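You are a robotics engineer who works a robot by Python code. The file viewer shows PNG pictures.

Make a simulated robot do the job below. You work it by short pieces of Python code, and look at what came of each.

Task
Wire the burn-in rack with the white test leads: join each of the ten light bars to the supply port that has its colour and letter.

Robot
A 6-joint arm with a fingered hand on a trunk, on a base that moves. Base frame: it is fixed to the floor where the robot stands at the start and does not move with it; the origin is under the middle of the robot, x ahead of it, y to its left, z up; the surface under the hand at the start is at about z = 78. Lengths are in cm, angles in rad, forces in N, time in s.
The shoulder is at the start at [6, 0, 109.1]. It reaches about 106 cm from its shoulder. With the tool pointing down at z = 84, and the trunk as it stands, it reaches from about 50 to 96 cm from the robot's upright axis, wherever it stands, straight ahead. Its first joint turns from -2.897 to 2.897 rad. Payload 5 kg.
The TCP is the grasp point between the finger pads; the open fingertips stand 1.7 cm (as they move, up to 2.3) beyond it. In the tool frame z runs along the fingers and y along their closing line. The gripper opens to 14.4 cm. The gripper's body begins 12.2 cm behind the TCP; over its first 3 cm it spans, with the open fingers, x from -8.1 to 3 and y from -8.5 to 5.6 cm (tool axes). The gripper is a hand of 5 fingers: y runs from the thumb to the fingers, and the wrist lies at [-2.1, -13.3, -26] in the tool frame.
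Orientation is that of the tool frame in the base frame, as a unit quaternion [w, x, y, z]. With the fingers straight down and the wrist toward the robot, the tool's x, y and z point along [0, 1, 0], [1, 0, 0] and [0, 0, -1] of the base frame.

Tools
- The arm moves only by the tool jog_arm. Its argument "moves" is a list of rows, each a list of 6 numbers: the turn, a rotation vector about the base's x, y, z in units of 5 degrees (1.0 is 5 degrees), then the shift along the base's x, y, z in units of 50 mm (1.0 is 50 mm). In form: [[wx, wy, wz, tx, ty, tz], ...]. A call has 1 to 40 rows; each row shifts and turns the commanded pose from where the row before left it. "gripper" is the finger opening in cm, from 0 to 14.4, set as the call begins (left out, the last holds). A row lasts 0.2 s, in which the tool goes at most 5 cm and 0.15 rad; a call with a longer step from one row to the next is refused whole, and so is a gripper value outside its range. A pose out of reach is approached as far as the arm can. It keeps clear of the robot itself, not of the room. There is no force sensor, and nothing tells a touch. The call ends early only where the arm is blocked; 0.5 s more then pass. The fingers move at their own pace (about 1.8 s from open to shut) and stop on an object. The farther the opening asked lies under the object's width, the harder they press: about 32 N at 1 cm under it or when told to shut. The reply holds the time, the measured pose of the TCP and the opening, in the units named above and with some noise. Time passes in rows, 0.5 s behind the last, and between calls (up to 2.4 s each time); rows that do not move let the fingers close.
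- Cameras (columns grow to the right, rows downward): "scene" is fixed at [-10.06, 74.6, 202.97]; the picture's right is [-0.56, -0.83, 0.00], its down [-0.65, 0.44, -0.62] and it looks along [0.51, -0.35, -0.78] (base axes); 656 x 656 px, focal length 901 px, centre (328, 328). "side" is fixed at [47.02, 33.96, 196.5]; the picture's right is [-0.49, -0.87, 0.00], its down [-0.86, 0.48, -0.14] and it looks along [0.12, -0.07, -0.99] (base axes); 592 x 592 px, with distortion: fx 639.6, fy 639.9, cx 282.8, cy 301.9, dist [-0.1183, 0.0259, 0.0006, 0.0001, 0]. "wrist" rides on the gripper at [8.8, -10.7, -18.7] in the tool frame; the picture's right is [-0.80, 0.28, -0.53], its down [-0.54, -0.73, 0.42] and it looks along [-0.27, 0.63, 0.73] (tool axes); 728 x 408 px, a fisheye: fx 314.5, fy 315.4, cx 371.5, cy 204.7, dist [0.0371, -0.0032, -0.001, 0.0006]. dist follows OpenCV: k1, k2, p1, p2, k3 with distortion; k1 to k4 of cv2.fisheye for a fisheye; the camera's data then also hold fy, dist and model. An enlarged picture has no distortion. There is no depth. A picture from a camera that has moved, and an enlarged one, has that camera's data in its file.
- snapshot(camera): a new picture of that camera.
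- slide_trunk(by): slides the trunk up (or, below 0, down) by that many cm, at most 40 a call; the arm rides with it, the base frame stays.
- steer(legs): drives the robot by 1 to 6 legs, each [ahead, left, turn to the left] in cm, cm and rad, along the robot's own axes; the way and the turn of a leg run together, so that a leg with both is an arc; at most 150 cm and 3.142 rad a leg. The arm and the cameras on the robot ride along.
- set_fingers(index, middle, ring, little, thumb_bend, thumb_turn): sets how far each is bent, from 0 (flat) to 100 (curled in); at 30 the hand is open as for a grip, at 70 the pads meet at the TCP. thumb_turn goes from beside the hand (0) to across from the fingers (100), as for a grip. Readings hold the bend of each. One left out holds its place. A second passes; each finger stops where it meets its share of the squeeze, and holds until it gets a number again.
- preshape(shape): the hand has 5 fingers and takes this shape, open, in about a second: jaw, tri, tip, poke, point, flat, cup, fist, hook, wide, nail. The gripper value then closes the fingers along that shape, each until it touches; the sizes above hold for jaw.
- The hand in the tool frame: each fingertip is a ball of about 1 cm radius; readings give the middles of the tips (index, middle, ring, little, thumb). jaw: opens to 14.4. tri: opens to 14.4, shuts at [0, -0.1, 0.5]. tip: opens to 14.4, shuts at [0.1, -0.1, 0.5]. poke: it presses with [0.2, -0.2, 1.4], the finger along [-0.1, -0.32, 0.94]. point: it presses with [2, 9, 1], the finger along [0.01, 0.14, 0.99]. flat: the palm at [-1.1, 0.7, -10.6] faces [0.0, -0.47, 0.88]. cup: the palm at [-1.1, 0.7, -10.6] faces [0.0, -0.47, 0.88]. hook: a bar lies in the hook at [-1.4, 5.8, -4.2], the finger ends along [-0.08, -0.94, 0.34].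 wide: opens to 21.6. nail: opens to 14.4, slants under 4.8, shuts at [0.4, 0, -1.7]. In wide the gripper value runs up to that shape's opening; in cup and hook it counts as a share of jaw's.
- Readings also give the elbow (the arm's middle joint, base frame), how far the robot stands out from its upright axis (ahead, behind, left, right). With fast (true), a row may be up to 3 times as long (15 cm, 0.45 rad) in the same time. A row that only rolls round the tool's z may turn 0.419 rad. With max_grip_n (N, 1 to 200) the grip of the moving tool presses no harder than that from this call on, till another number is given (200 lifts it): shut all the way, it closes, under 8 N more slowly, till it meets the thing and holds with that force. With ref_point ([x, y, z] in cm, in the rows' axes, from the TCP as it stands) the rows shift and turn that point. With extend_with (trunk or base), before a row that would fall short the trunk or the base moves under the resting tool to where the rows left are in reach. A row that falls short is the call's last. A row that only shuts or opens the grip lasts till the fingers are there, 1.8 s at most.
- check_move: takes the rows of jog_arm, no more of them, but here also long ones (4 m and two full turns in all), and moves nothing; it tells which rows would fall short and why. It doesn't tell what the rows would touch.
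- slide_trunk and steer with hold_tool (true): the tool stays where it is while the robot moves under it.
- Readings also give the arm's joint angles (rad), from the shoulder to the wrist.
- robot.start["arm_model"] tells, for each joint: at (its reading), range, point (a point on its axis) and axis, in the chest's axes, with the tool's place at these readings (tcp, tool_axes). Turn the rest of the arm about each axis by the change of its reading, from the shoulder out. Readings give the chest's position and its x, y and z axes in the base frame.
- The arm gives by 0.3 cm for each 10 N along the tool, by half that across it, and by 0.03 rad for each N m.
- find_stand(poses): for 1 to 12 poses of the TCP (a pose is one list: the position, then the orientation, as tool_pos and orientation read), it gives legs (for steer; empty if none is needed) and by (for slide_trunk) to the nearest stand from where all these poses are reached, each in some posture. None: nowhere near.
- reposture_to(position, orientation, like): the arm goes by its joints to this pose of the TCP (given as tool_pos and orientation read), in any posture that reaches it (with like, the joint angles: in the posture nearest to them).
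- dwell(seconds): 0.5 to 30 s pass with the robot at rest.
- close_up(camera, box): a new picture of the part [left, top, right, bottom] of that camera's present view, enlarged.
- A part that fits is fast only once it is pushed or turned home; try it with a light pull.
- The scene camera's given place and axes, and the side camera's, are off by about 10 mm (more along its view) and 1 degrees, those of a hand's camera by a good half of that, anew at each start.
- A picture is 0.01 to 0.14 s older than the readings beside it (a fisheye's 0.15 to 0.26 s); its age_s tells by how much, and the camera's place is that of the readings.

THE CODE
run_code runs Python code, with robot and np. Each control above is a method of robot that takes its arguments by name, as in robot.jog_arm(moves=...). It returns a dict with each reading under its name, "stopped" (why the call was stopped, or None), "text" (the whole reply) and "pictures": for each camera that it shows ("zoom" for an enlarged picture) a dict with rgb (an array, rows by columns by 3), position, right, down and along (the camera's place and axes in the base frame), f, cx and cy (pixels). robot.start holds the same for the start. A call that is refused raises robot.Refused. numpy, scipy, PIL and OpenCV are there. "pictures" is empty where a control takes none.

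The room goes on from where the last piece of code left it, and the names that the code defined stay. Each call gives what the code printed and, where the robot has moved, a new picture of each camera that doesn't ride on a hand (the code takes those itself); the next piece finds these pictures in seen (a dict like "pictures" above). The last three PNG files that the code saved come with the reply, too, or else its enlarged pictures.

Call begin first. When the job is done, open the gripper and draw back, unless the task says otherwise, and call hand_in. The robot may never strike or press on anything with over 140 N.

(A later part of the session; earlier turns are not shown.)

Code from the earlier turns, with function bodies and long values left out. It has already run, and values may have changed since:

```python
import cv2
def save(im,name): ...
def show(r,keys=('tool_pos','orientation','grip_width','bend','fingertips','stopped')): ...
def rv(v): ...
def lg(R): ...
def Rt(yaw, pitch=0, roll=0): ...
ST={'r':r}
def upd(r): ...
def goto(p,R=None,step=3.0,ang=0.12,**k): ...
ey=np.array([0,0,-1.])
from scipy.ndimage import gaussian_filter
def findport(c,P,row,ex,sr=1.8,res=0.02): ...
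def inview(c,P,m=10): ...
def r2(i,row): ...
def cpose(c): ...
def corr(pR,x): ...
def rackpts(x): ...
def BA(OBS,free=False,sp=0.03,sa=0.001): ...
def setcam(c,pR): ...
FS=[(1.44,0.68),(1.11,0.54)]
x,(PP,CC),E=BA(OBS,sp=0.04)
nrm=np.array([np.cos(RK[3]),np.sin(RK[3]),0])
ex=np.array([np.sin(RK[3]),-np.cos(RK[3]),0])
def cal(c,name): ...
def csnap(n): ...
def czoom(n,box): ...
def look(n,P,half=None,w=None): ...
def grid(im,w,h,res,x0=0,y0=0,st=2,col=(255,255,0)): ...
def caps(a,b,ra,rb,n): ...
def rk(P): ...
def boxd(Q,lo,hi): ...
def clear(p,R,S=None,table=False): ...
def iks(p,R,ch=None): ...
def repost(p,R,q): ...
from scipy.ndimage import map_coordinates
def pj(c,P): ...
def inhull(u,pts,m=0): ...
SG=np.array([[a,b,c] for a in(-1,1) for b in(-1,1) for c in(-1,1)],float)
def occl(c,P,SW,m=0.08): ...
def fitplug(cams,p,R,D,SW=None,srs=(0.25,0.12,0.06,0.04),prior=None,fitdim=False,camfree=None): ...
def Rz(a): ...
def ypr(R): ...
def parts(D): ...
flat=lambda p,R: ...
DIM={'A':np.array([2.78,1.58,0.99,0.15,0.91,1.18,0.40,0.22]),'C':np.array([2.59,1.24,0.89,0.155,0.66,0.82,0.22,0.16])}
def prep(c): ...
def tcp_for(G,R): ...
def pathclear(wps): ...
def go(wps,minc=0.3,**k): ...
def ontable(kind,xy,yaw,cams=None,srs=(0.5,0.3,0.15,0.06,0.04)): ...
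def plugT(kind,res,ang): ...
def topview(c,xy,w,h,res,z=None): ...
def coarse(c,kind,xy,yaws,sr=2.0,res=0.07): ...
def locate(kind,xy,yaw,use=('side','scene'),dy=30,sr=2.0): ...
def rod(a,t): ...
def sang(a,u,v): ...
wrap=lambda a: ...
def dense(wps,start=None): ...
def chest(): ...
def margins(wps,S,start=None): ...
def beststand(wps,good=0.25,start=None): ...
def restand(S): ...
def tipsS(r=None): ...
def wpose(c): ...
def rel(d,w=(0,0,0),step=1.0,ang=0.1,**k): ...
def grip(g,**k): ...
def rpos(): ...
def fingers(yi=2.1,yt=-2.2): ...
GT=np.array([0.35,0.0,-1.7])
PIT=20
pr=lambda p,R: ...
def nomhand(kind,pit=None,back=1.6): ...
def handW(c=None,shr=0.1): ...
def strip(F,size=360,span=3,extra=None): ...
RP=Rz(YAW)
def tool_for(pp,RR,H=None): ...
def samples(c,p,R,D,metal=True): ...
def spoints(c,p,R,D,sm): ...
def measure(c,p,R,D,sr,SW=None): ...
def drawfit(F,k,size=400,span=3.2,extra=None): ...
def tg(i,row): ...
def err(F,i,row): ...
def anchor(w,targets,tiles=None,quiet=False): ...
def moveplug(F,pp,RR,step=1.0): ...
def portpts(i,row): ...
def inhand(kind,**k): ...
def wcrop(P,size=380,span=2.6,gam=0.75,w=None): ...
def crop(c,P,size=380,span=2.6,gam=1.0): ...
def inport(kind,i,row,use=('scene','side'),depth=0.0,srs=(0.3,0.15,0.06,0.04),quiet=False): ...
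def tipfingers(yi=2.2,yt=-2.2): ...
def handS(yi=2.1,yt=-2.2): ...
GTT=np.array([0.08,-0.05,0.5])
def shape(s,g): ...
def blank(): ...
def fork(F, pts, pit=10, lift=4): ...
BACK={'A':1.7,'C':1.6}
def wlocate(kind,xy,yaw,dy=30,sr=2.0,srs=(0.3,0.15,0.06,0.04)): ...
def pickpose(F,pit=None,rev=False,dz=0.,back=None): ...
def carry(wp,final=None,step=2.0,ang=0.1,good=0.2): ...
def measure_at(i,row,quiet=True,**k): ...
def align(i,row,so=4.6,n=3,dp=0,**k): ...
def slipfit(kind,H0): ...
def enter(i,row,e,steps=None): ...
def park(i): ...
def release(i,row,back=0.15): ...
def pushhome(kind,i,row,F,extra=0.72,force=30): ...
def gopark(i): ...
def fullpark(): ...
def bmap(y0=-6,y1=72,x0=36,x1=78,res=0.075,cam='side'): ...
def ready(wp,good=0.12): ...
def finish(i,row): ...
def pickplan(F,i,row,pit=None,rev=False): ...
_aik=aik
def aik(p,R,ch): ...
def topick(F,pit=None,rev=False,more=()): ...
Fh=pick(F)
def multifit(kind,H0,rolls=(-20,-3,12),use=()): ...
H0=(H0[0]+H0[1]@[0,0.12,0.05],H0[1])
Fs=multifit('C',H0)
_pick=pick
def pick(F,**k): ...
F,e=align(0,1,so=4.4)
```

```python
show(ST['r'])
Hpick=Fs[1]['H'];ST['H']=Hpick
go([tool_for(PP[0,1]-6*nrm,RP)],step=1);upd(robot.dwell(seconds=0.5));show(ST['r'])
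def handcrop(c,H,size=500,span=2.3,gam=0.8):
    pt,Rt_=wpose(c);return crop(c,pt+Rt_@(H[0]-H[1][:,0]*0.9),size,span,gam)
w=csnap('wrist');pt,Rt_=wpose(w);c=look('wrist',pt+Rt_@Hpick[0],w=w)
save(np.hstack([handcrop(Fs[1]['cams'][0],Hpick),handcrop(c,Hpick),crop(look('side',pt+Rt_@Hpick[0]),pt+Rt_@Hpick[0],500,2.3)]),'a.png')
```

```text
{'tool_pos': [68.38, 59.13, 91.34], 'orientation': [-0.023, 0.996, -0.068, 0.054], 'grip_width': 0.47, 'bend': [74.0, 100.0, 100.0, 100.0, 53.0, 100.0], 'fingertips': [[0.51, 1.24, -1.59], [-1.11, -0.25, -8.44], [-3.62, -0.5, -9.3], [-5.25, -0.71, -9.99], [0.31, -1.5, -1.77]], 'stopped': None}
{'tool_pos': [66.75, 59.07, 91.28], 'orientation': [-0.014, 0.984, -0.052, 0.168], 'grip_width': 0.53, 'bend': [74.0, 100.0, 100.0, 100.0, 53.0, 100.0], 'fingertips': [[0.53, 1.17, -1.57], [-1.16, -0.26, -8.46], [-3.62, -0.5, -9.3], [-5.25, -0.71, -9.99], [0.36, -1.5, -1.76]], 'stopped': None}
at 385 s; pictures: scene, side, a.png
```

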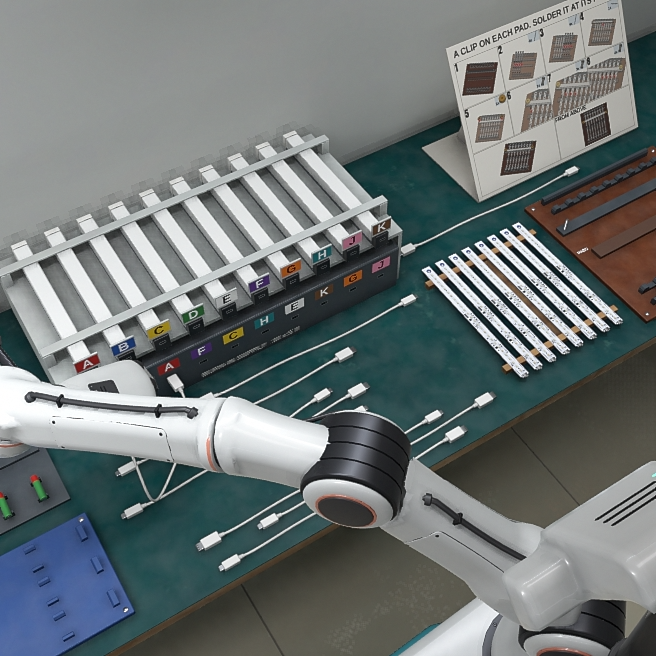

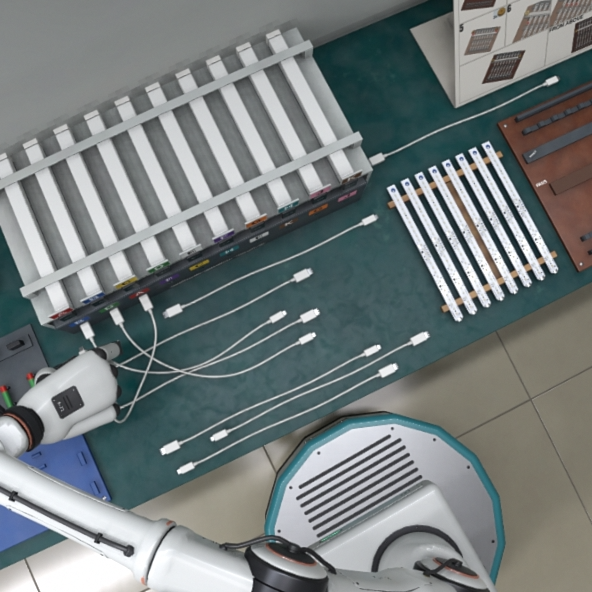

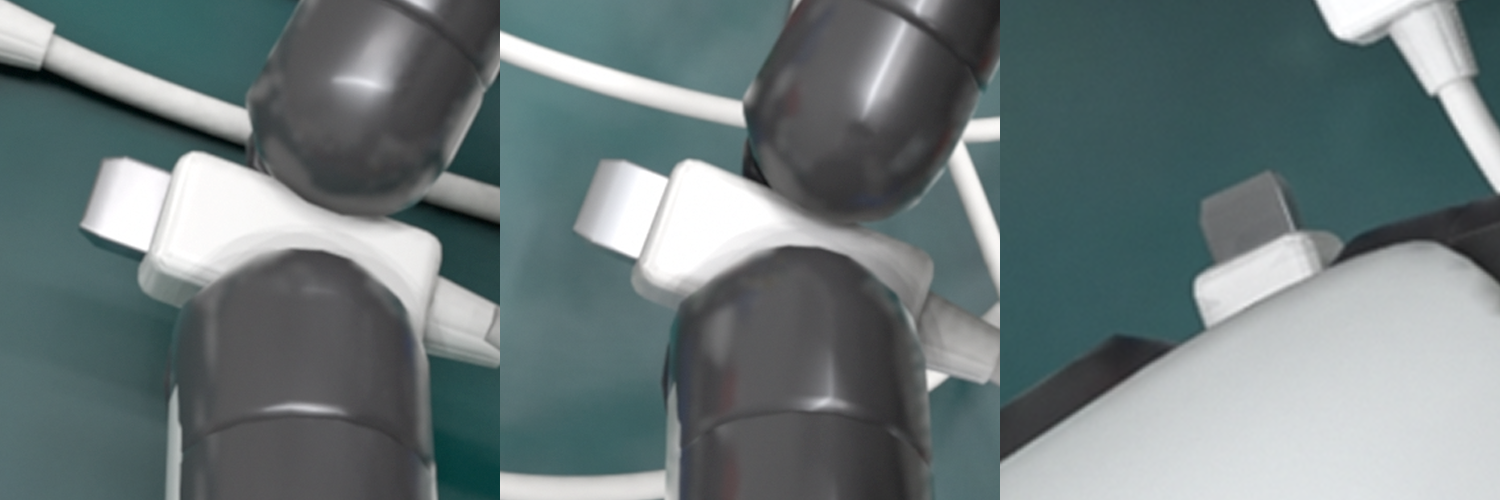

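```python
def prep(c):
    if 'g3' not in c:
        f=c['rgb'].astype(np.float32);mn=f.min(2);mx=f.max(2)
        ratio=np.clip((mn/(mx+3)-0.62)/0.3,0,1)
        c['g3']=[gaussian_filter(f[...,k],1.0) for k in range(3)]+[gaussian_filter(np.minimum(mn,190)*(0.55+0.45*ratio),1.0)]
    return c['g3']
src_note='inside threshold lowered'
def measure(c,p,R,D,sr,SW=None):
    sm=samples(c,p,R,D,metal=sr<0.1);P,N=spoints(c,p,R,D,sm);u=pj(c,P);n=pj(c,P+0.01*N)-u;sc=np.linalg.norm(n,axis=1)/0.01;n/=np.linalg.norm(n,axis=1)[:,None]
    K=np.array([s[0] for s in sm]);L,W,T,r,l,w,t,ch=D
    hb=pj(c,p+(np.array([-L/2,0,0])+SG*[L/2,W/2,T/2])@R.T);hm=pj(c,p+(np.array([l/2,0,0])+SG*[l/2,w/2,t/2])@R.T)
    hr=pj(c,p+(np.array([-L-0.45,0,0])+SG*[0.45,0.33,0.3])@R.T);s_=sc.mean()
    ok=~occl(c,P,SW);cp=R.T@(c['position']-p)
    ok&=~((K=='b')&inhull(u,hr,0.03*s_))
    if cp[0]>-0.5: ok&=~((K=='b')&inhull(u,hm,0.02*s_))
    ok&=~((K!='b')&inhull(u,hb,0.05*s_))
    H,Wd=c['rgb'].shape[:2];ok&=(u[:,0]>3)&(u[:,0]<Wd-3)&(u[:,1]>3)&(u[:,1]<H-3)
    ts=np.arange(-sr*s_-2,sr*s_+2.01,0.5);X=u[:,None]+n[:,None]*ts[None,:,None]
    I=np.stack([map_coordinates(g,[X[...,1],X[...,0]],order=1,mode='nearest') for g in prep(c)],-1)
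    G=(I[:,4:]-I[:,:-4])/2;tt=ts[2:-2]
    front=(K=='b')&inhull(u,hm,0.03*s_)
    Sg=np.where((K=='b')[:,None],np.where(front[:,None],-G[...,0],-G[...,3]),np.linalg.norm(G[...,:3],axis=2)/1.5)
    Sg=np.sign(Sg)*np.sqrt(np.abs(Sg)*5)*np.exp(-0.5*(tt/(0.8*sr*s_+2))**2)[None]
    j=np.clip(Sg.argmax(1),1,len(tt)-2);ii=np.arange(len(j));a,b,cc=Sg[ii,j-1],Sg[ii,j],Sg[ii,j+1]
    off=tt[j]+0.5*np.clip(0.5*(a-cc)/(a-2*b+cc-1e-6),-1,1)
    ok&=(b>np.where(K=='b',4.0,3.6))&(b>=a)&(b>=cc)
    ins=map_coordinates(prep(c)[3],(u+n*(off-0.05*s_)[:,None]).T[::-1],order=1,mode='nearest');ok&=(K!='b')|(ins>66)
    wt=np.where(K=='b',1.0,np.where(K=='m',0.7,0.5))
    return [s for s,o_ in zip(sm,ok) if o_],(u+n*off[:,None])[ok],n[ok],s_,wt[ok]
Fs2=[]
for dp in(0,7,14):
    hR=Hpick[1]@rv([0,-np.radians(dp),0]);ST['H']=(Hpick[0]+Hpick[1]@[-1.5,0,-0.1]+hR@[1.5,0,0],hR)
    F,e,a=measure_at(0,1);Fs2.append(F)
F=max(Fs2,key=lambda F:sum(F['n']));ST['H']=F['H'];save(strip(F,500,2.1),'a.png');show(ST['r'],('grip_width',))
```

```text
tip [-5.406 -0.043 -0.192] [-2.5  0.5 -3.4] in hand [ 1.499 -0.107 -0.245] [-0.2  1.3 -5.9] anch 2 [61, 56] [61, 57] sd [0.004 0.01  0.02 ]
tip [-5.409 -0.041 -0.185] [-2.3  0.7 -3.1] in hand [ 1.495 -0.108 -0.247] [-0.   1.5 -5.6] anch 2 [61, 57] [61, 57] sd [0.005 0.01  0.02 ]
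tip [-5.447 -0.137  0.227] [-4.2  9.3  0.8] in hand [ 1.579 -0.04  -0.555] [-1.6 10.1 -1.6] anch 2 [28, 54] [30, 59] sd [0.007 0.01  0.024]
{'grip_width': 0.53}
at 387 s; pictures: scene, side, a.png
```

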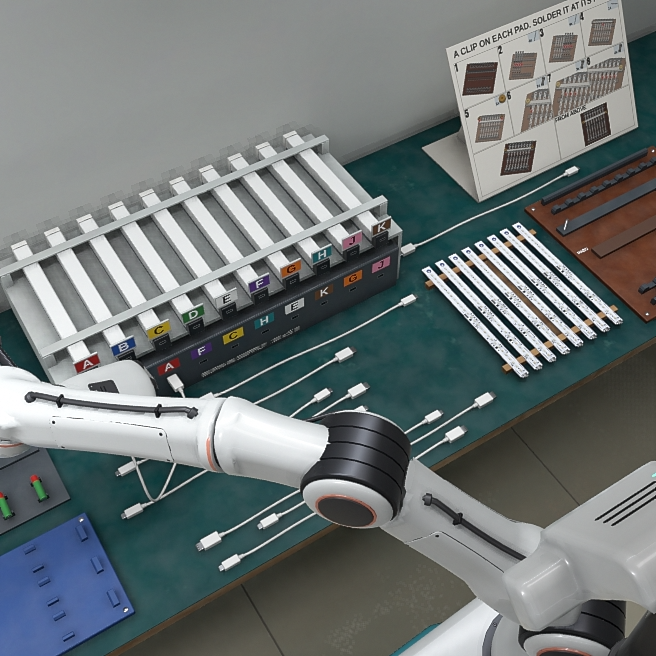

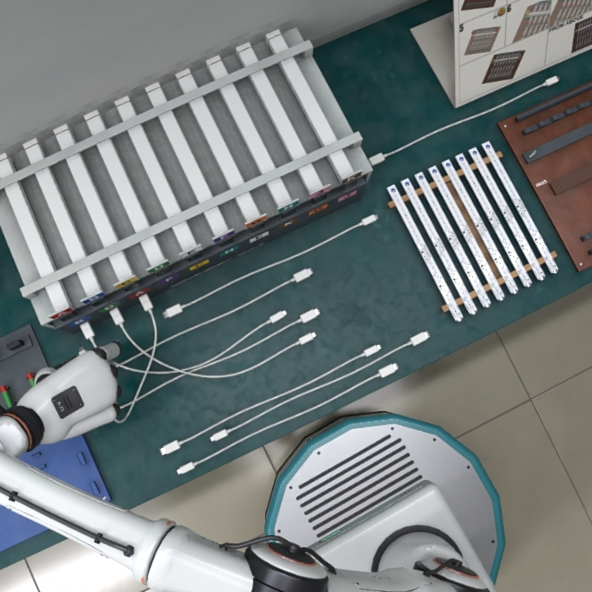

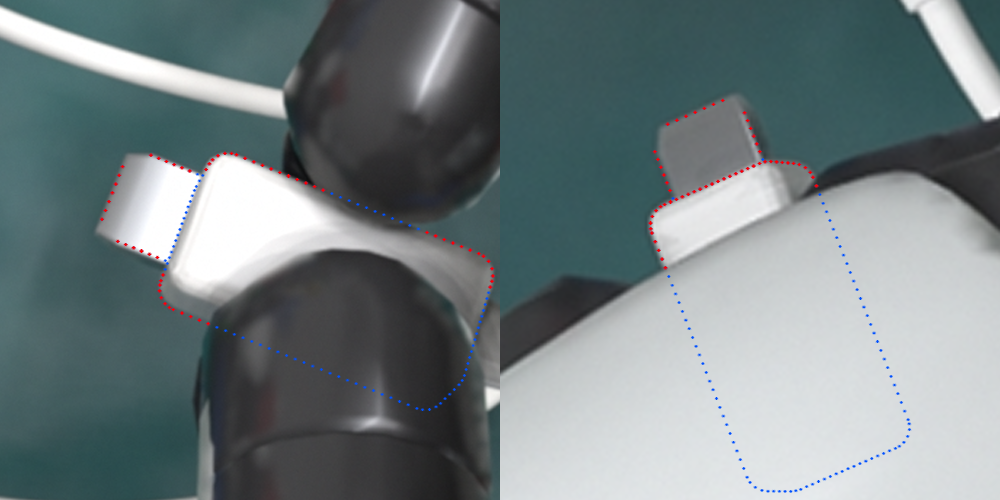

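```python
def inhand(kind,use=('scene','side'),H=None,srs=(0.12,0.1,0.06,0.04),sig=(0.3,0.15),quiet=False,targets=None,starts=((0,0,0),)):
    hp,hR=H or ST.get('H') or nomhand(kind)
    w=csnap('wrist');pt,Rt_=wpose(w);p=pt+Rt_@hp;R=Rt_@hR
    c=look('wrist',p-R[:,0]*0.3,w=w);cf=0.07;na=0
    if targets:
        x,na=anchor(w,targets,[c],quiet);c=setcam(c,corr(cpose(c),x));cf=0.015 if na else cf
    pt,Rt_=wpose(c);p=pt+Rt_@hp;R=Rt_@hR;SW=handW(c);cams=[c]
    for n in use:
        k=look(n,p-R[:,0]*0.8)
        if not occl(k,np.array([p+R[:,0]*0.5,p-R[:,0]*0.2+R[:,1]*.7,p-R[:,0]*0.2-R[:,1]*.7]),SW).all(): cams.append(k)
    g=pt+Rt_@GT;gl=R.T@(g-p)
    pr=lambda pp,RR:np.r_[(RR.T@(g-pp)-gl)/sig[0],lg(R.T@RR)/sig[1]]
    F=None
    for dx,dz,dp in starts:
        R1=R@rv([0,-np.radians(dp),0]);p1=p+R@[-1.6+dx,0,dz]+R1@[1.6,0,0]
        Fk=fitplug(cams,p1,R1,DIM[kind],SW=SW,prior=pr,camfree=[0]+[cf]*(len(cams)-1),srs=srs)
        if F is None or sum(Fk['n'])>sum(F['n'])+2: F=Fk
    F['H']=(Rt_.T@(F['p']-pt),Rt_.T@F['R']);F['kind']=kind;F['tool']=(pt,Rt_);F['na']=na
    if not quiet: print('in hand',F['H'][0],'ypr',ypr(Rt(0,PIT)@F['H'][1]),'pinch',F['R'].T@(g-F['p']),F['n'],F['nt'])
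    if len(cams)>1:
        d=F['dc'][1:].mean(0)*(1 if not na else 0.7);F['p']=F['p']-d;F['tool']=(pt-d,Rt_);F['cams']=[{**c,'position':c['position']-d} for c in F['cams']]
    return F
MS=((0,0,0),(0,-0.15,0),(0,-0.3,0),(-0.12,-0.1,0),(0,-0.1,5),(0,-0.1,-5),(0,0.12,0))
def align(i,row,so=5.0,n=4,dp=0,**k):
    Rg=RP@rv([0,np.radians(dp),0])
    for it in range(n):
        F,e,a=measure_at(i,row,starts=MS if it==0 else MS[:2]+MS[-1:],**k);ST['F']=F
        if len(F['n'])<2 or F['n'][0]<36 or F['n'][1]<25 or F['na']<1: save(strip(F,450,2.3),'a.png');raise RuntimeError('poor measurement')
        ST['H']=F['H']
        if it>0 and abs(e[1])<0.07 and abs(e[2])<0.08 and abs(a[0])<2 and abs(a[1]+dp)<2.5 and abs(a[2])<2.5: break
        if it<n-1: moveplug(F,PP[i,row]-(so-F['D'][4])*nrm-Rg[:,0]*F['D'][4],Rg)
    return F,e
F,e=align(0,1,so=5.2);save(strip(F,400,2.1),'a.png')
```

```text
tip [-5.414 -0.05  -0.206] [-2.6  0.1 -5.5] in hand [ 1.489 -0.099 -0.234] [-0.3  0.9 -8. ] anch 2 [62, 56] [62, 57] sd [0.004 0.009 0.019]
tip [-4.529  0.103  0.   ] [ 2.9 -1.3 -1.5] in hand [ 1.437 -0.137 -0.139] [ 2.4 -0.9 -9.4] anch 2 [62, 54] [63, 54] sd [0.004 0.008 0.022]
tip [-4.59  -0.029 -0.032] [ 0.1  0.1 -0.3] in hand [ 1.432 -0.132 -0.129] [ 2.7 -0.6 -9.9] anch 2 [61, 60] [62, 60] sd [0.004 0.008 0.023]
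at 390 s; pictures: scene, side, a.png
```

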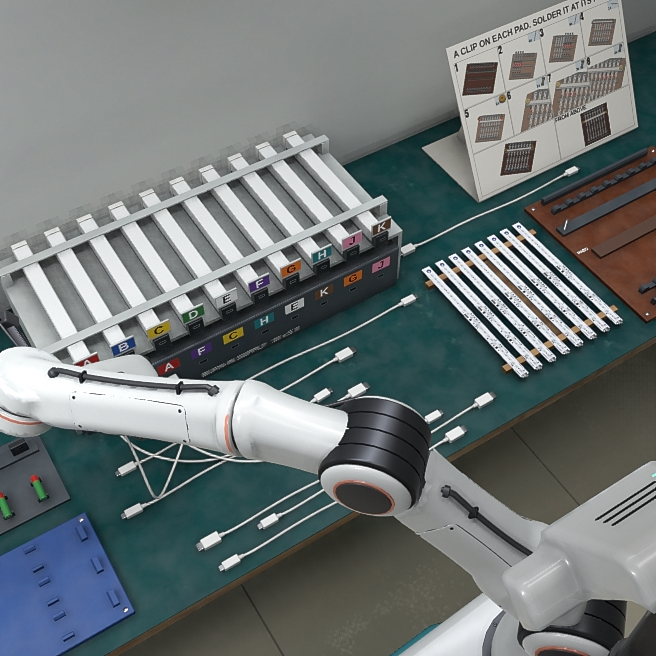

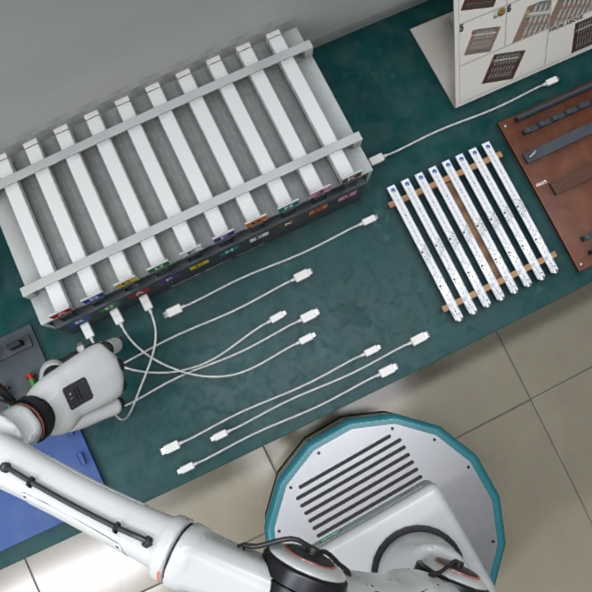

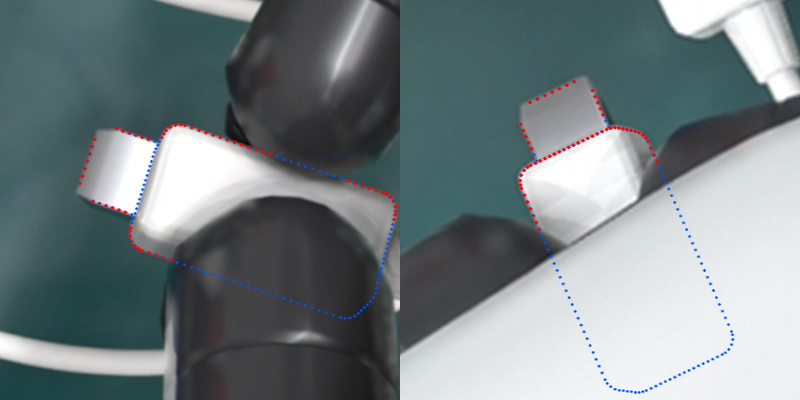

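```python
show(ST['r'],('grip_width','fingertips'))
def enter(i,row,e,steps=None):
    kind=ST['kind'];H0=ST['H'];steps=steps or {'A':[(0.3,0),(0.6,0.06),(0.9,0.09)],'C':[(0.22,0),(0.45,0.03),(0.65,0.04)]}[kind]
    rel(RP@np.array([-0.3-e[0],-e[1]*0.8,-e[2]*0.8]),step=0.7);x=-0.3;p0=rpos()
    sh=lambda:np.vstack([wcrop(PP[i,row]-nrm*1.1,260,2.2),crop(look('side',PP[i,row]),PP[i,row]-nrm*0.3,260,1.4,0.7)])
    ims=[sh()]
    for tgt,up in steps:
        rel(nrm*(tgt-x)+[0,0,up],step=0.15);x=tgt;ims.append(sh())
        F=slipfit(kind,H0);e2,a2=err(F,i,row);print('aim',tgt,'hand',(RP.T@(rpos()-p0)-[0.3,0,0]).round(2),'tip',e2.round(2),a2,'slip',F['slip'].round(2),F['n'],ST['r']['grip_width'])
    ST['x']=x;return np.hstack(ims),e2
im,e2=enter(0,1,e,steps=[(0.22,0),(0.45,0.03)]);save(im,'a.png')
```

```text
{'grip_width': 0.51, 'fingertips': [[0.53, 1.17, -1.57], [-1.24, -0.27, -8.38], [-3.62, -0.5, -9.3], [-5.25, -0.71, -9.99], [0.36, -1.5, -1.76]]}
aim 0.22 hand [ 0.13  0.15 -0.1 ] tip [0.13 0.07 0.11] [ 0.1 -0.8 -0.3] slip [ 0.01  0.   -0.03] [36] 0.5
aim 0.45 hand [ 0.27  0.01 -0.12] tip [0.29 0.02 0.03] [ 0.  -0.5  0.2] slip [ 0.04  0.01 -0.02] [35] 0.51
at 394 s; pictures: scene, side, a.png
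```

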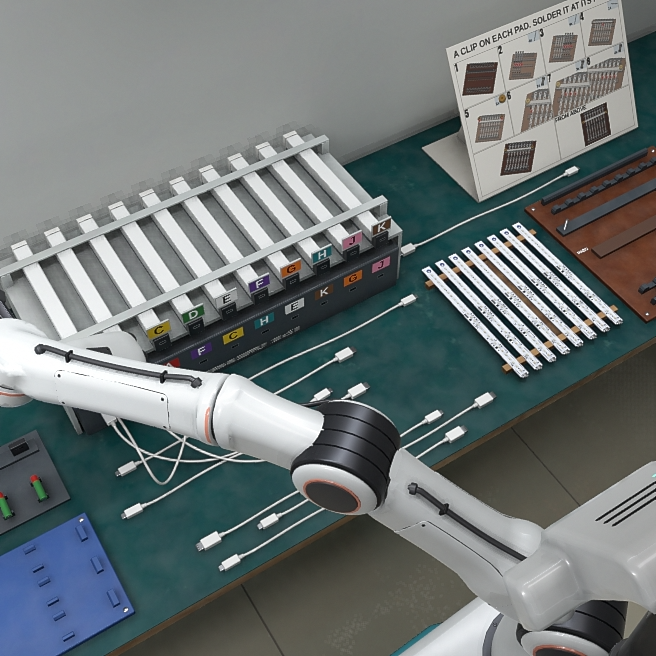

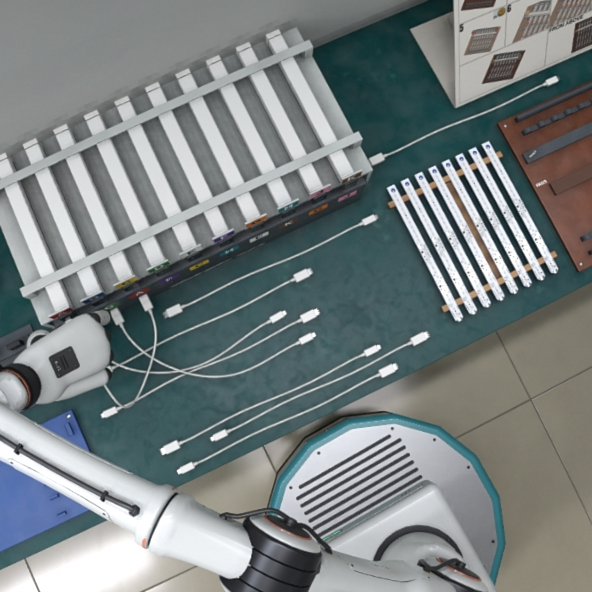

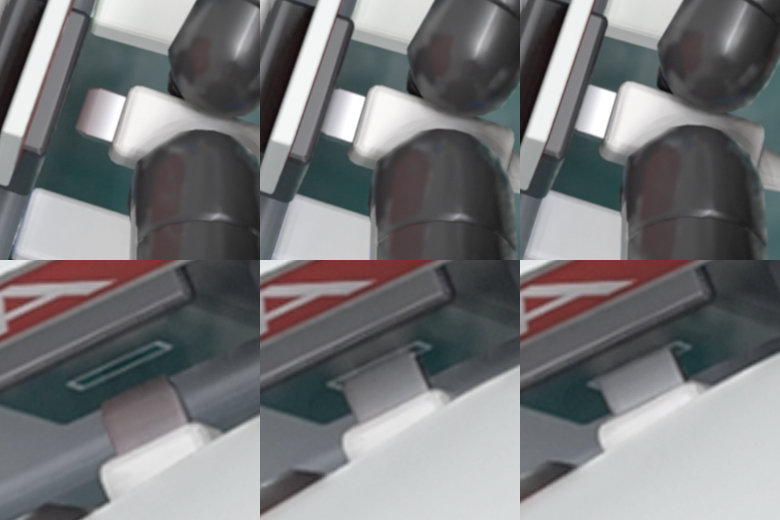

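```python
def portview(i,row,cam='side',size=500,span=1.2):
    c=look(cam,PP[i,row]);P=PP[i,row]-nrm*0.2;im=crop(c,P,size,span,0.65)
    u0=pj(c,P);z=size/(2*span*c['f']/((P-c['position'])@c['along']));W_,H_=FS[row]
    for a in(-1,1):
        for b in(-1,1):
            v=(pj(c,PP[i,row]+a*W_/2*ex+b*H_/2*ey)-u0)*z+size/2;cv2.circle(im,(int(v[0]),int(v[1])),2,(255,255,0),-1)
    return im
im1=portview(0,1);rel(nrm*0.15,step=0.1);im2=portview(0,1);F=slipfit('C',ST['H']);print(err(F,0,1),F['slip'],ST['r']['grip_width'])
save(np.hstack([im1,im2,wcrop(PP[0,1]-nrm*1.1,500,2.2)]),'a.png')
```

```text
(array([ 0.347, -0.087, -0.   ]), array([-0.9, -0.7,  0.5])) [ 0.08  -0.002 -0.025] 0.51
at 394 s; pictures: scene, side, a.png
```

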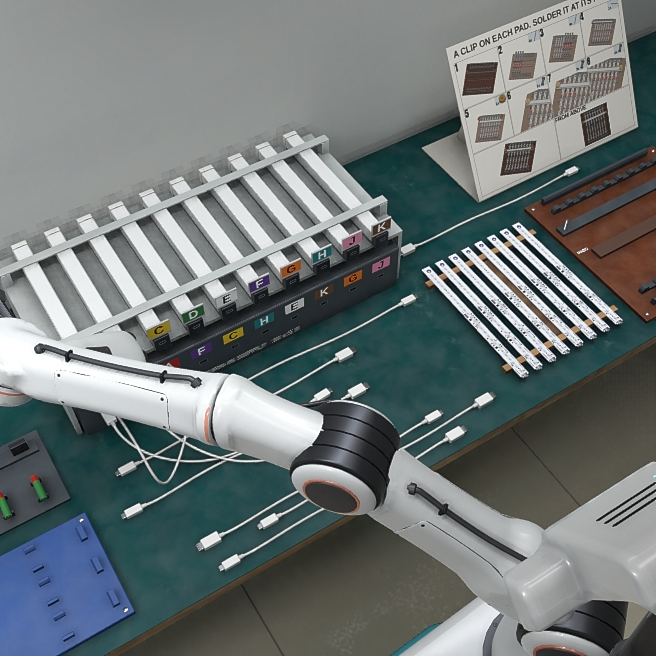

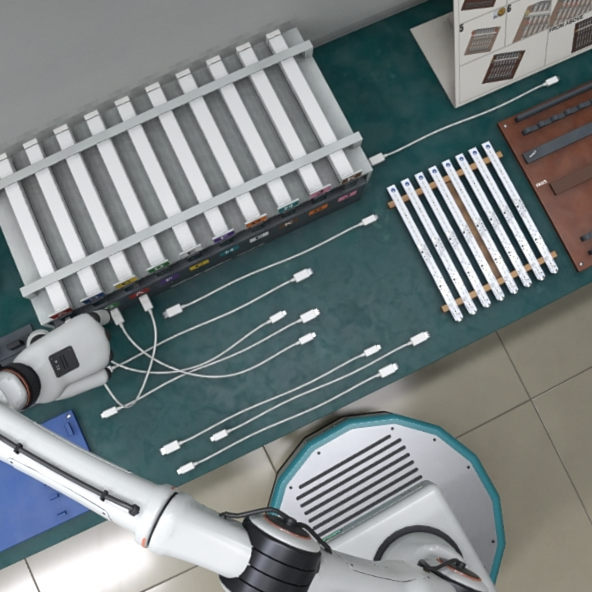

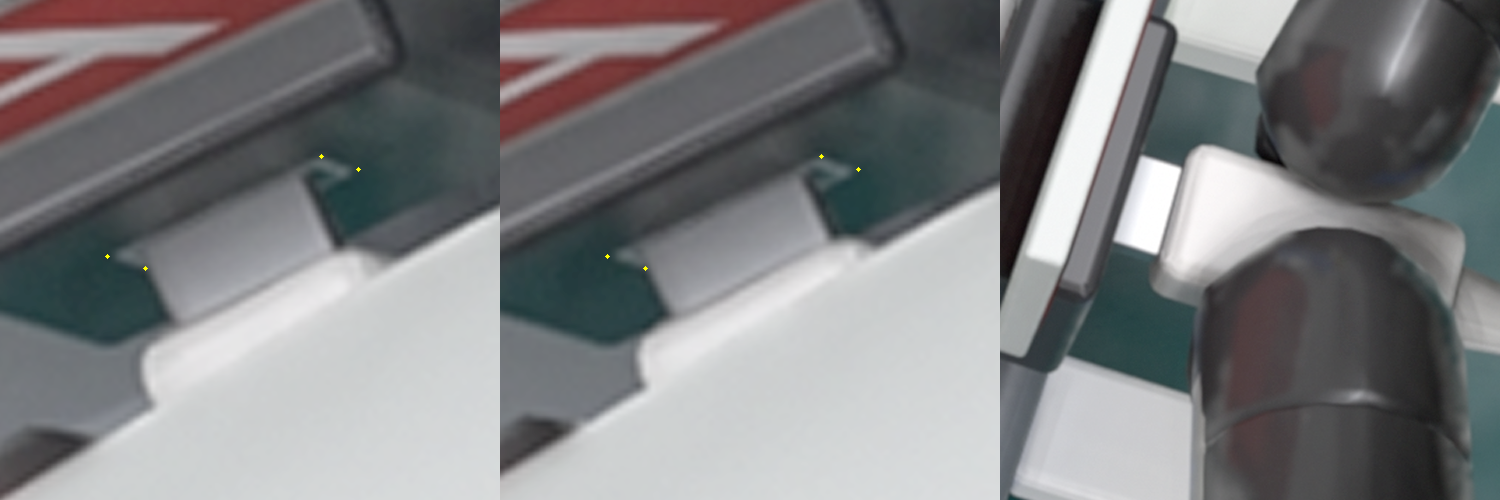

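```python
rel(nrm*0.1,step=0.1);print(ST['r']['grip_width'])
save(finish(0,1),'b.png')
```

```text
0.52
port 0 1 front [-0.386  0.007 -0.022] [2.9 2.8 0.2] [106, 111] [110, 117]
regrip shift [ 0.13 -0.03  0.11] [58]
push [(0.2, np.float64(0.03)), (0.4, np.float64(0.08)), (0.6, np.float64(0.18)), (0.8, np.float64(0.52)), (1.0, np.float64(0.54)), (np.float64(1.11), np.float64(0.55))] width 0.66 0.65
port 0 1 front [-0.025  0.028  0.005] [1.2 1.3 1.4] [103, 105] [103, 108]
at 427 s; pictures: scene, side, b.png
```

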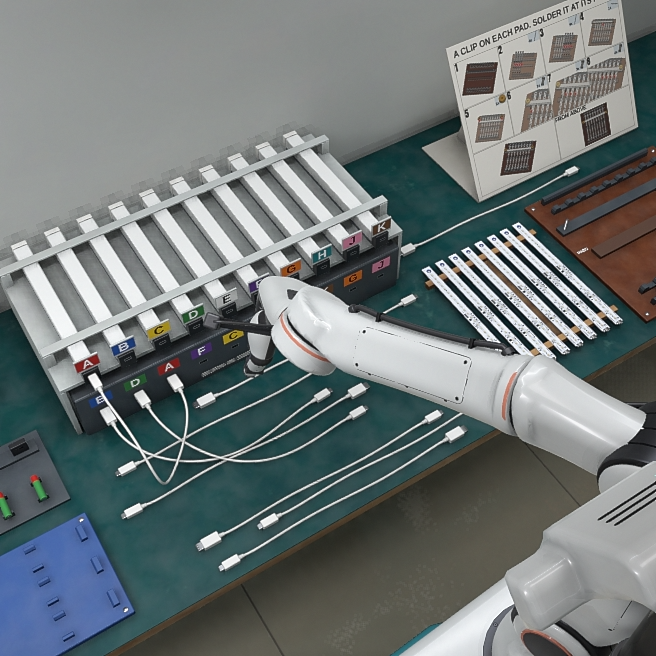

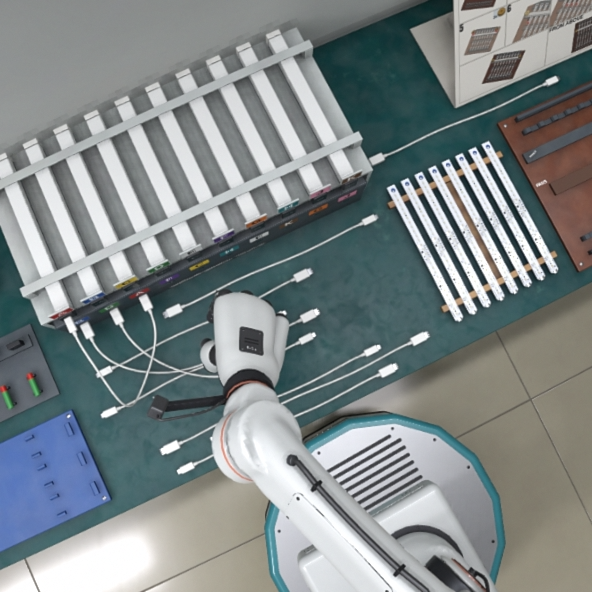

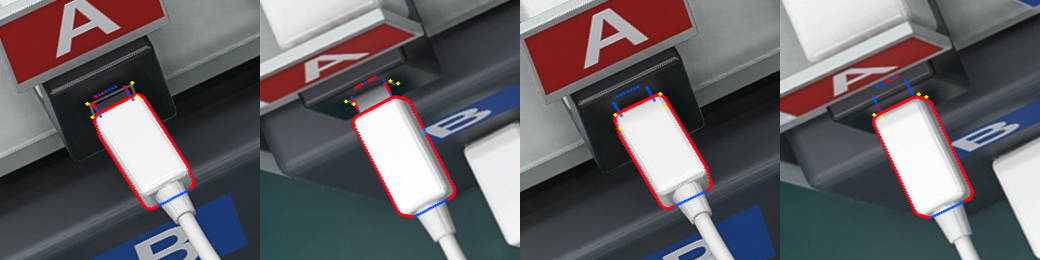

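```python
def spread(F,width=4.2,back=1.6,side=0.0,pit=10):
    D=F['D'];c0=F['p']-F['R'][:,0]*D[0]/2;yw=ypr(F['R'])[0];zc=78.0+1.3*np.cos(np.radians(pit))+0.5*np.sin(np.radians(pit))+0.06
    R=Rt(yw,pit);U=Rz(yw);t=np.array([c0[0],c0[1],zc])-U[:,0]*(D[0]/2+back)+U[:,1]*side-R@GTT
    shape('tip',0.35);go([(t+[0,0,4],R),(t+[0,0,1.2],R)],step=2);go([(t,R)],step=0.5);print('spread z off',round(rpos()[2]-t[2],2))
    grip(width);rel([0,0,5],step=1.5)
fullpark()
F=locate('C',(58.7,27.6),-90);print(clear(*pickpose(F)),[ (p_,clear(*pickpose(F,p_))) for p_ in(12,15)])
save(bmap(10,70,44,78,0.08),'a.png')
```

```text
restand (array([-4., 28., 99.]), np.float64(0.26), np.float64(0.01), np.float64(0.66))
stand [-3.8  27.89 98.99] tool moved [ 0.01  0.06 -0.25]
[(0.97, array([58.84, 27.6 ]), np.int64(-90)), (0.91, array([58.84, 27.67]), np.int64(-85))]
C front [58.894 26.321 78.308] [-89.4   0.1   3.1] [111, 118] [126, 118]
(-1.7, 81) [(12, (-1.14, 80)), (15, (-1.32, 80))]
at 433 s; pictures: scene, side, a.png
```

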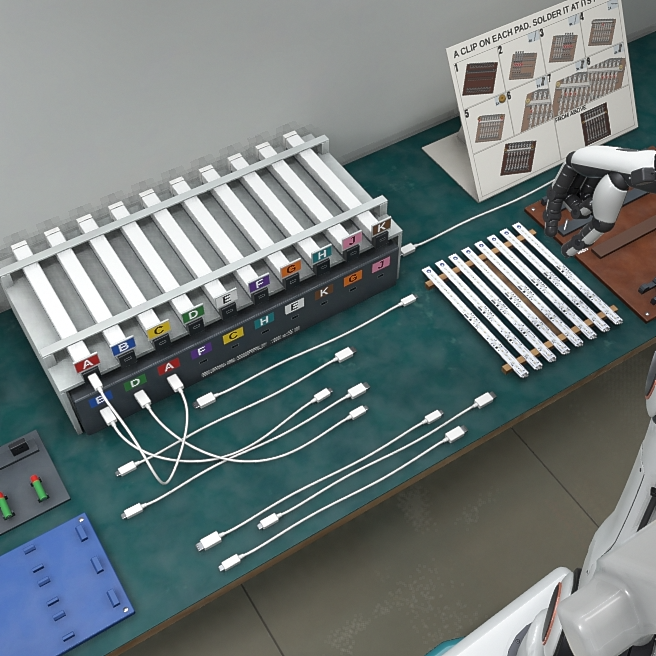

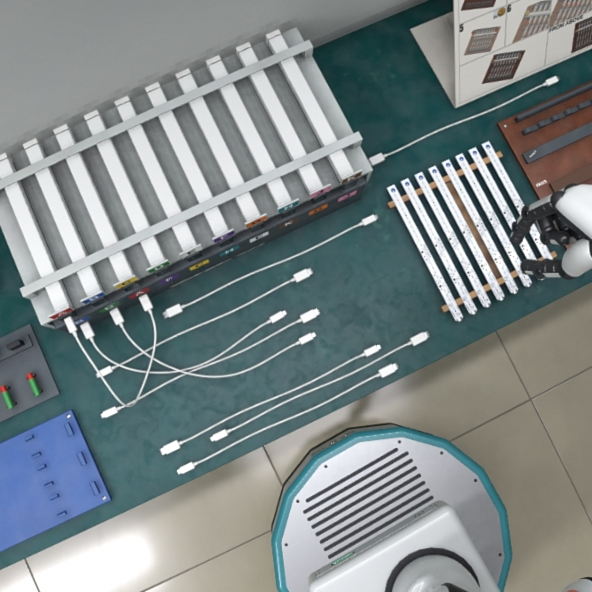

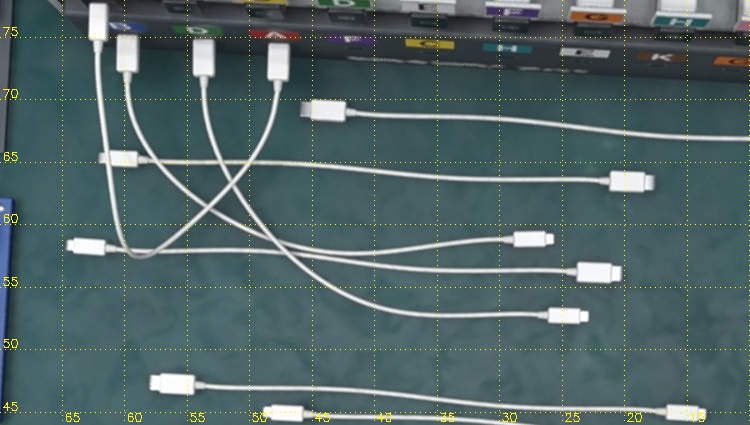

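```python
def skew(F,a):
    G=dict(F);c0=F['p']-F['R'][:,0]*BACK[F['kind']];G['R']=Rz(a)@F['R'];G['p']=c0+G['R'][:,0]*BACK[F['kind']];return G
def pickpose(F,pit=None,rev=False,dz=0.,back=None):
    pit=PIT if pit is None else pit;yaw=ypr(F['R'])[0];R=Rt(yaw+(180 if rev else 0)+ST.get('yo',0),pit)
    G=F['p']-Rz(yaw)[:,0]*(back or BACK[F['kind']]);G[2]=79.22+dz;return tcp_for(G,R),R
ST['yo']=14;print(clear(*pickpose(F)))
topick(F)
spread(skew(F,10),width=4.0,back=1.5,side=0.45)
shape('nail',2.4);go([pickpose(F,dz=5)]);F=wlocate('C',(58.8,27.6),-88)
save(drawfit(F,0,450,5.5),'a.png');print(clear(*pickpose(F)))
```

```text
(-0.17, 81)
spread z off -0.21
wrist sees C 0.58 [58.968 24.532 78.378] [-89.1   0.3  -0.2] [16] [17]
(-0.24, 81)
at 455 s; pictures: scene, side, a.png
```

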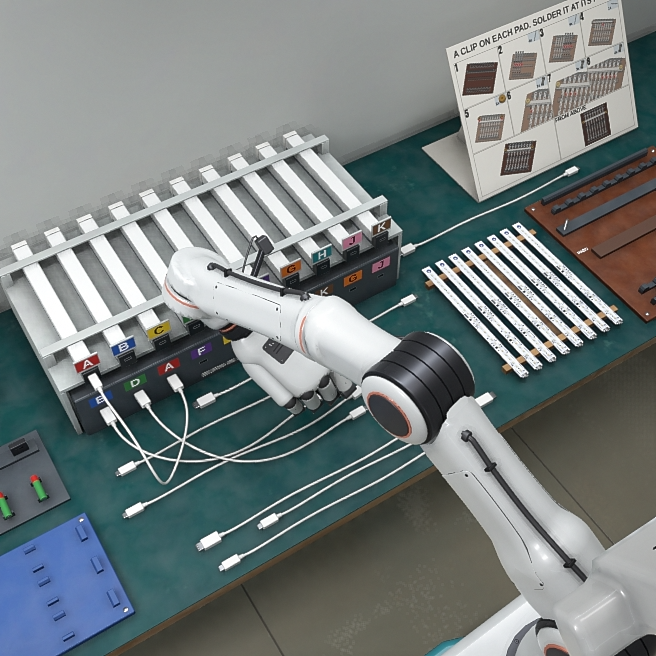

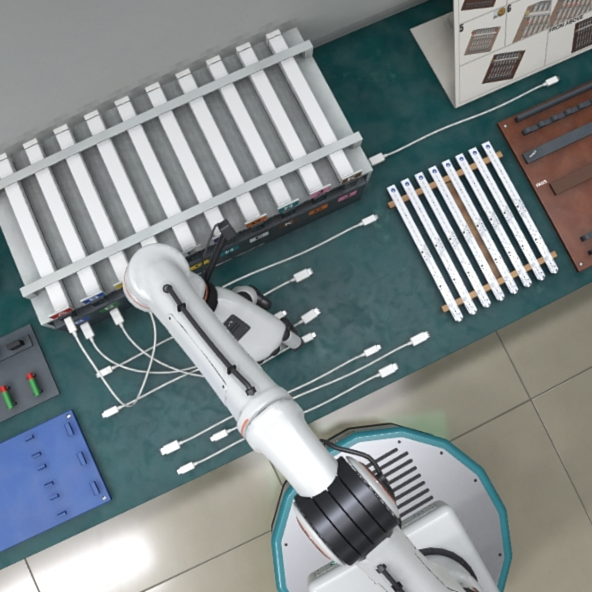

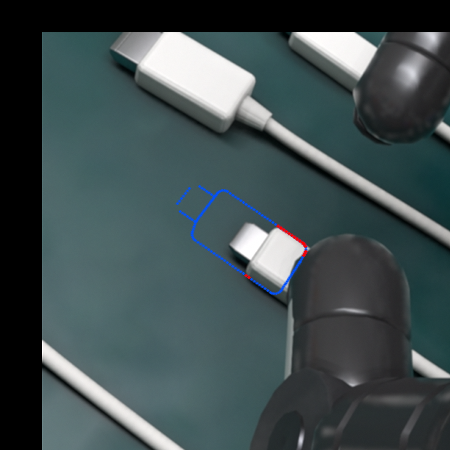

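```python
def wmap(xy,size=14,res=0.035):
    w=csnap('wrist');c=look('wrist',[xy[0],xy[1],78.3],w=w,half=110);im=topview(c,xy,size,size,res,z=78.3).copy();n=im.shape[0]
    for v in range(-20,100,2):
        i=int(-(v-xy[1])/res+(n-1)/2);j=int(-(v-xy[0])/res+(n-1)/2)
        if 0<=i<n: im[::5,i]=(255,255,0);cv2.putText(im,str(v),(i+2,n-4),0,0.35,(255,255,0),1)
        if 0<=j<n: im[j,::5]=(255,255,0);cv2.putText(im,str(v),(2,j-2),0,0.35,(255,255,0),1)
    return im
rel([-0.8,3.5,0],step=1.5);F=wlocate('C',(58.8,27.6),-88);save(wmap((57,27)),'a.png')
ST['yo']=17;print(clear(*pickpose(F)))
```

```text
wrist sees C 0.92 [58.92  26.336 78.393] [-88.6   1.3  -0. ] [76] [90]
(0.52, 81)
at 456 s; pictures: scene, side, a.png
```

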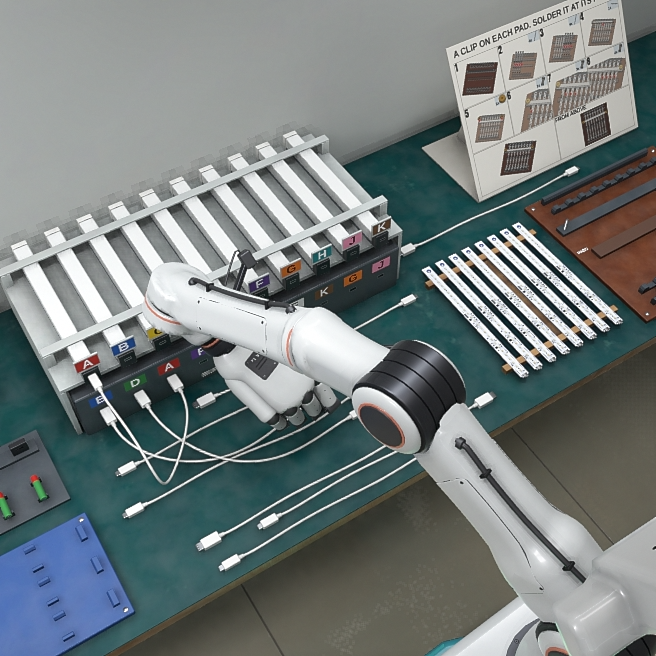

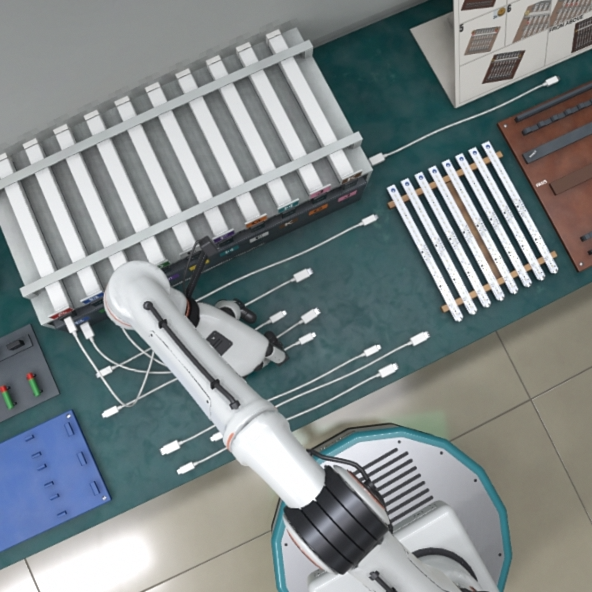

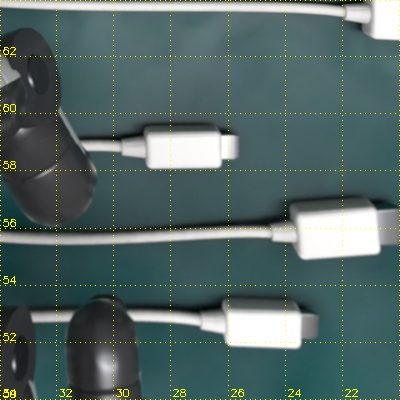

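```python
try: Fh=pick(F,force=16,op=2.25)
finally: ST['yo']=0
save(strip(Fh,400,2.3),'a.png')
```

```text
hover fit [0.058 0.035 0.017] [-88.8   0.9   0. ] [87] [88]
down: aim 77.5 read 77.67 77.48
width 0.73 0.57
in hand [ 1.481  0.374 -0.125] ypr [-12.   -3.3  -0.1] pinch [-1.704  0.03   0.997] [29] [34]
refit [ 1.598 -0.12  -0.374] [-1.   1.1 -2. ] [56] [57]
at 465 s; pictures: scene, side, a.png
```

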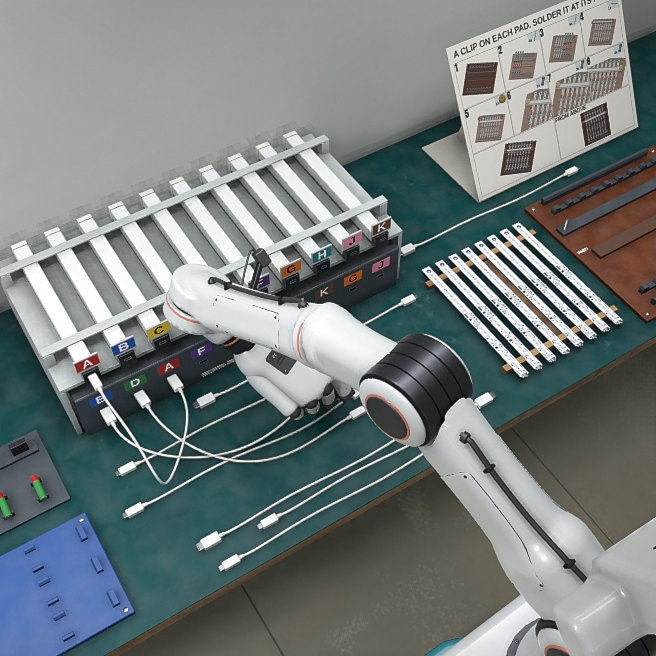

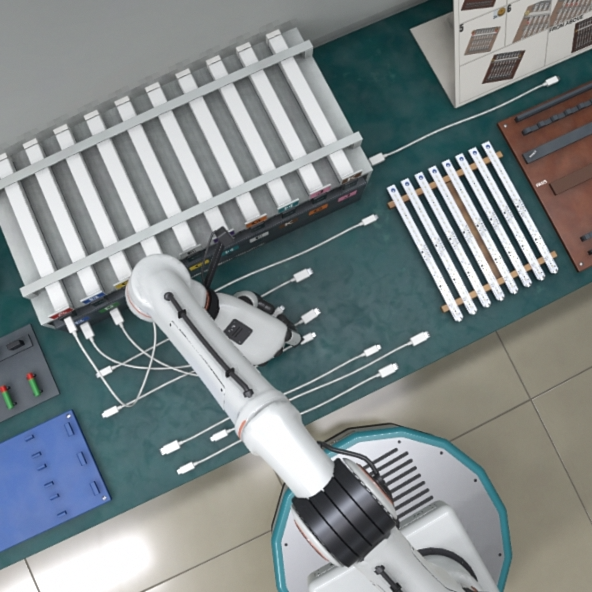

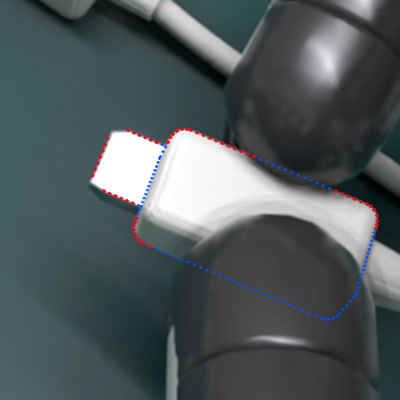

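```python
carry([([57.5,31,86],Rz(-68)),([59,38,92],Rz(-35))])
carry([([63,47,96],Rz(-10)),(PP[1,1]-7*nrm+[0,0,2],RP),(PP[1,1]-5.2*nrm,RP)],final=(PP[1,1],RP))
F,e=align(1,1,so=5.2);save(strip(F,400,2.1),'a.png');print(ST['r']['grip_width'])
```

```text
tip [-4.557  0.192 -0.271] [-0.3  0.6 -0.4] in hand [ 1.565 -0.08  -0.254] [-1.4  2.2 -2.7] anch 3 [57, 50] [60, 52] sd [0.004 0.01  0.021]
tip [-4.527  0.062  0.092] [-0.4  0.  -0.7] in hand [ 1.581 -0.102 -0.295] [-1.4  2.1 -3. ] anch 3 [58, 43] [61, 47] sd [0.004 0.01  0.021]
tip [-4.566  0.038 -0.012] [ 0.   0.2 -0. ] in hand [ 1.586 -0.111 -0.309] [-1.4  2.4 -3.1] anch 3 [58, 37] [59, 42] sd [0.004 0.01  0.021]
0.54
at 473 s; pictures: scene, side, a.png
```

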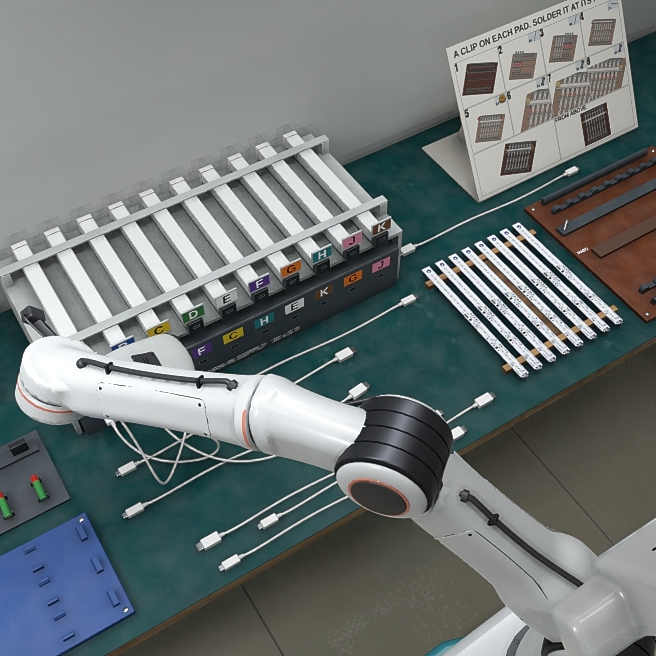

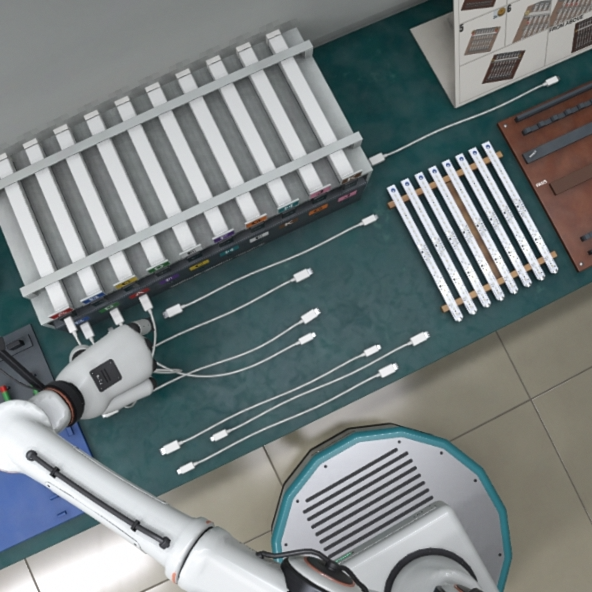

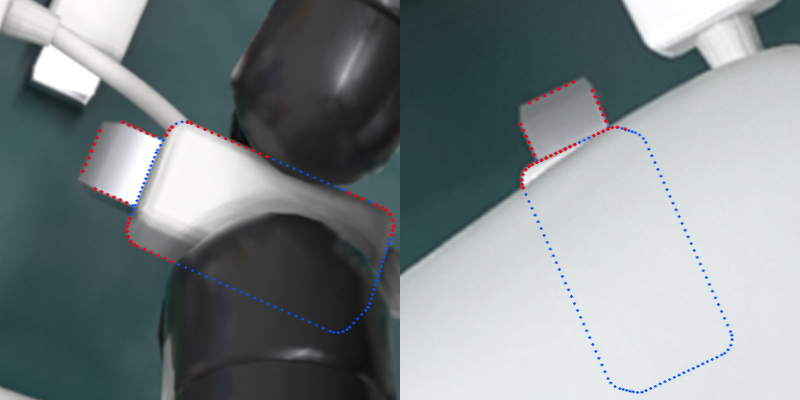

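```python
im,e2=enter(1,1,e,steps=[(0.22,0),(0.45,0.02),(0.68,0.03)]);save(im,'a.png')
```

```text
aim 0.22 hand [ 0.18 -0.02 -0.06] tip [-0.01 -0.05 -0.36] [  2.5 -13.6  -0.9] slip [-0.07  0.02 -0.05] [35] 0.59
aim 0.45 hand [0.26 0.   0.02] tip [-0.04  0.12 -0.29] [  3.1 -12.2   0.1] slip [ 0.11 -0.05 -0.11] [27] 0.49
aim 0.68 hand [ 0.42 -0.01  0.03] tip [ 0.27 -0.12 -0.66] [  1.9 -14.2  -0.5] slip [-0.08  0.06  0.16] [19] 0.49
at 477 s; pictures: scene, side, a.png
```

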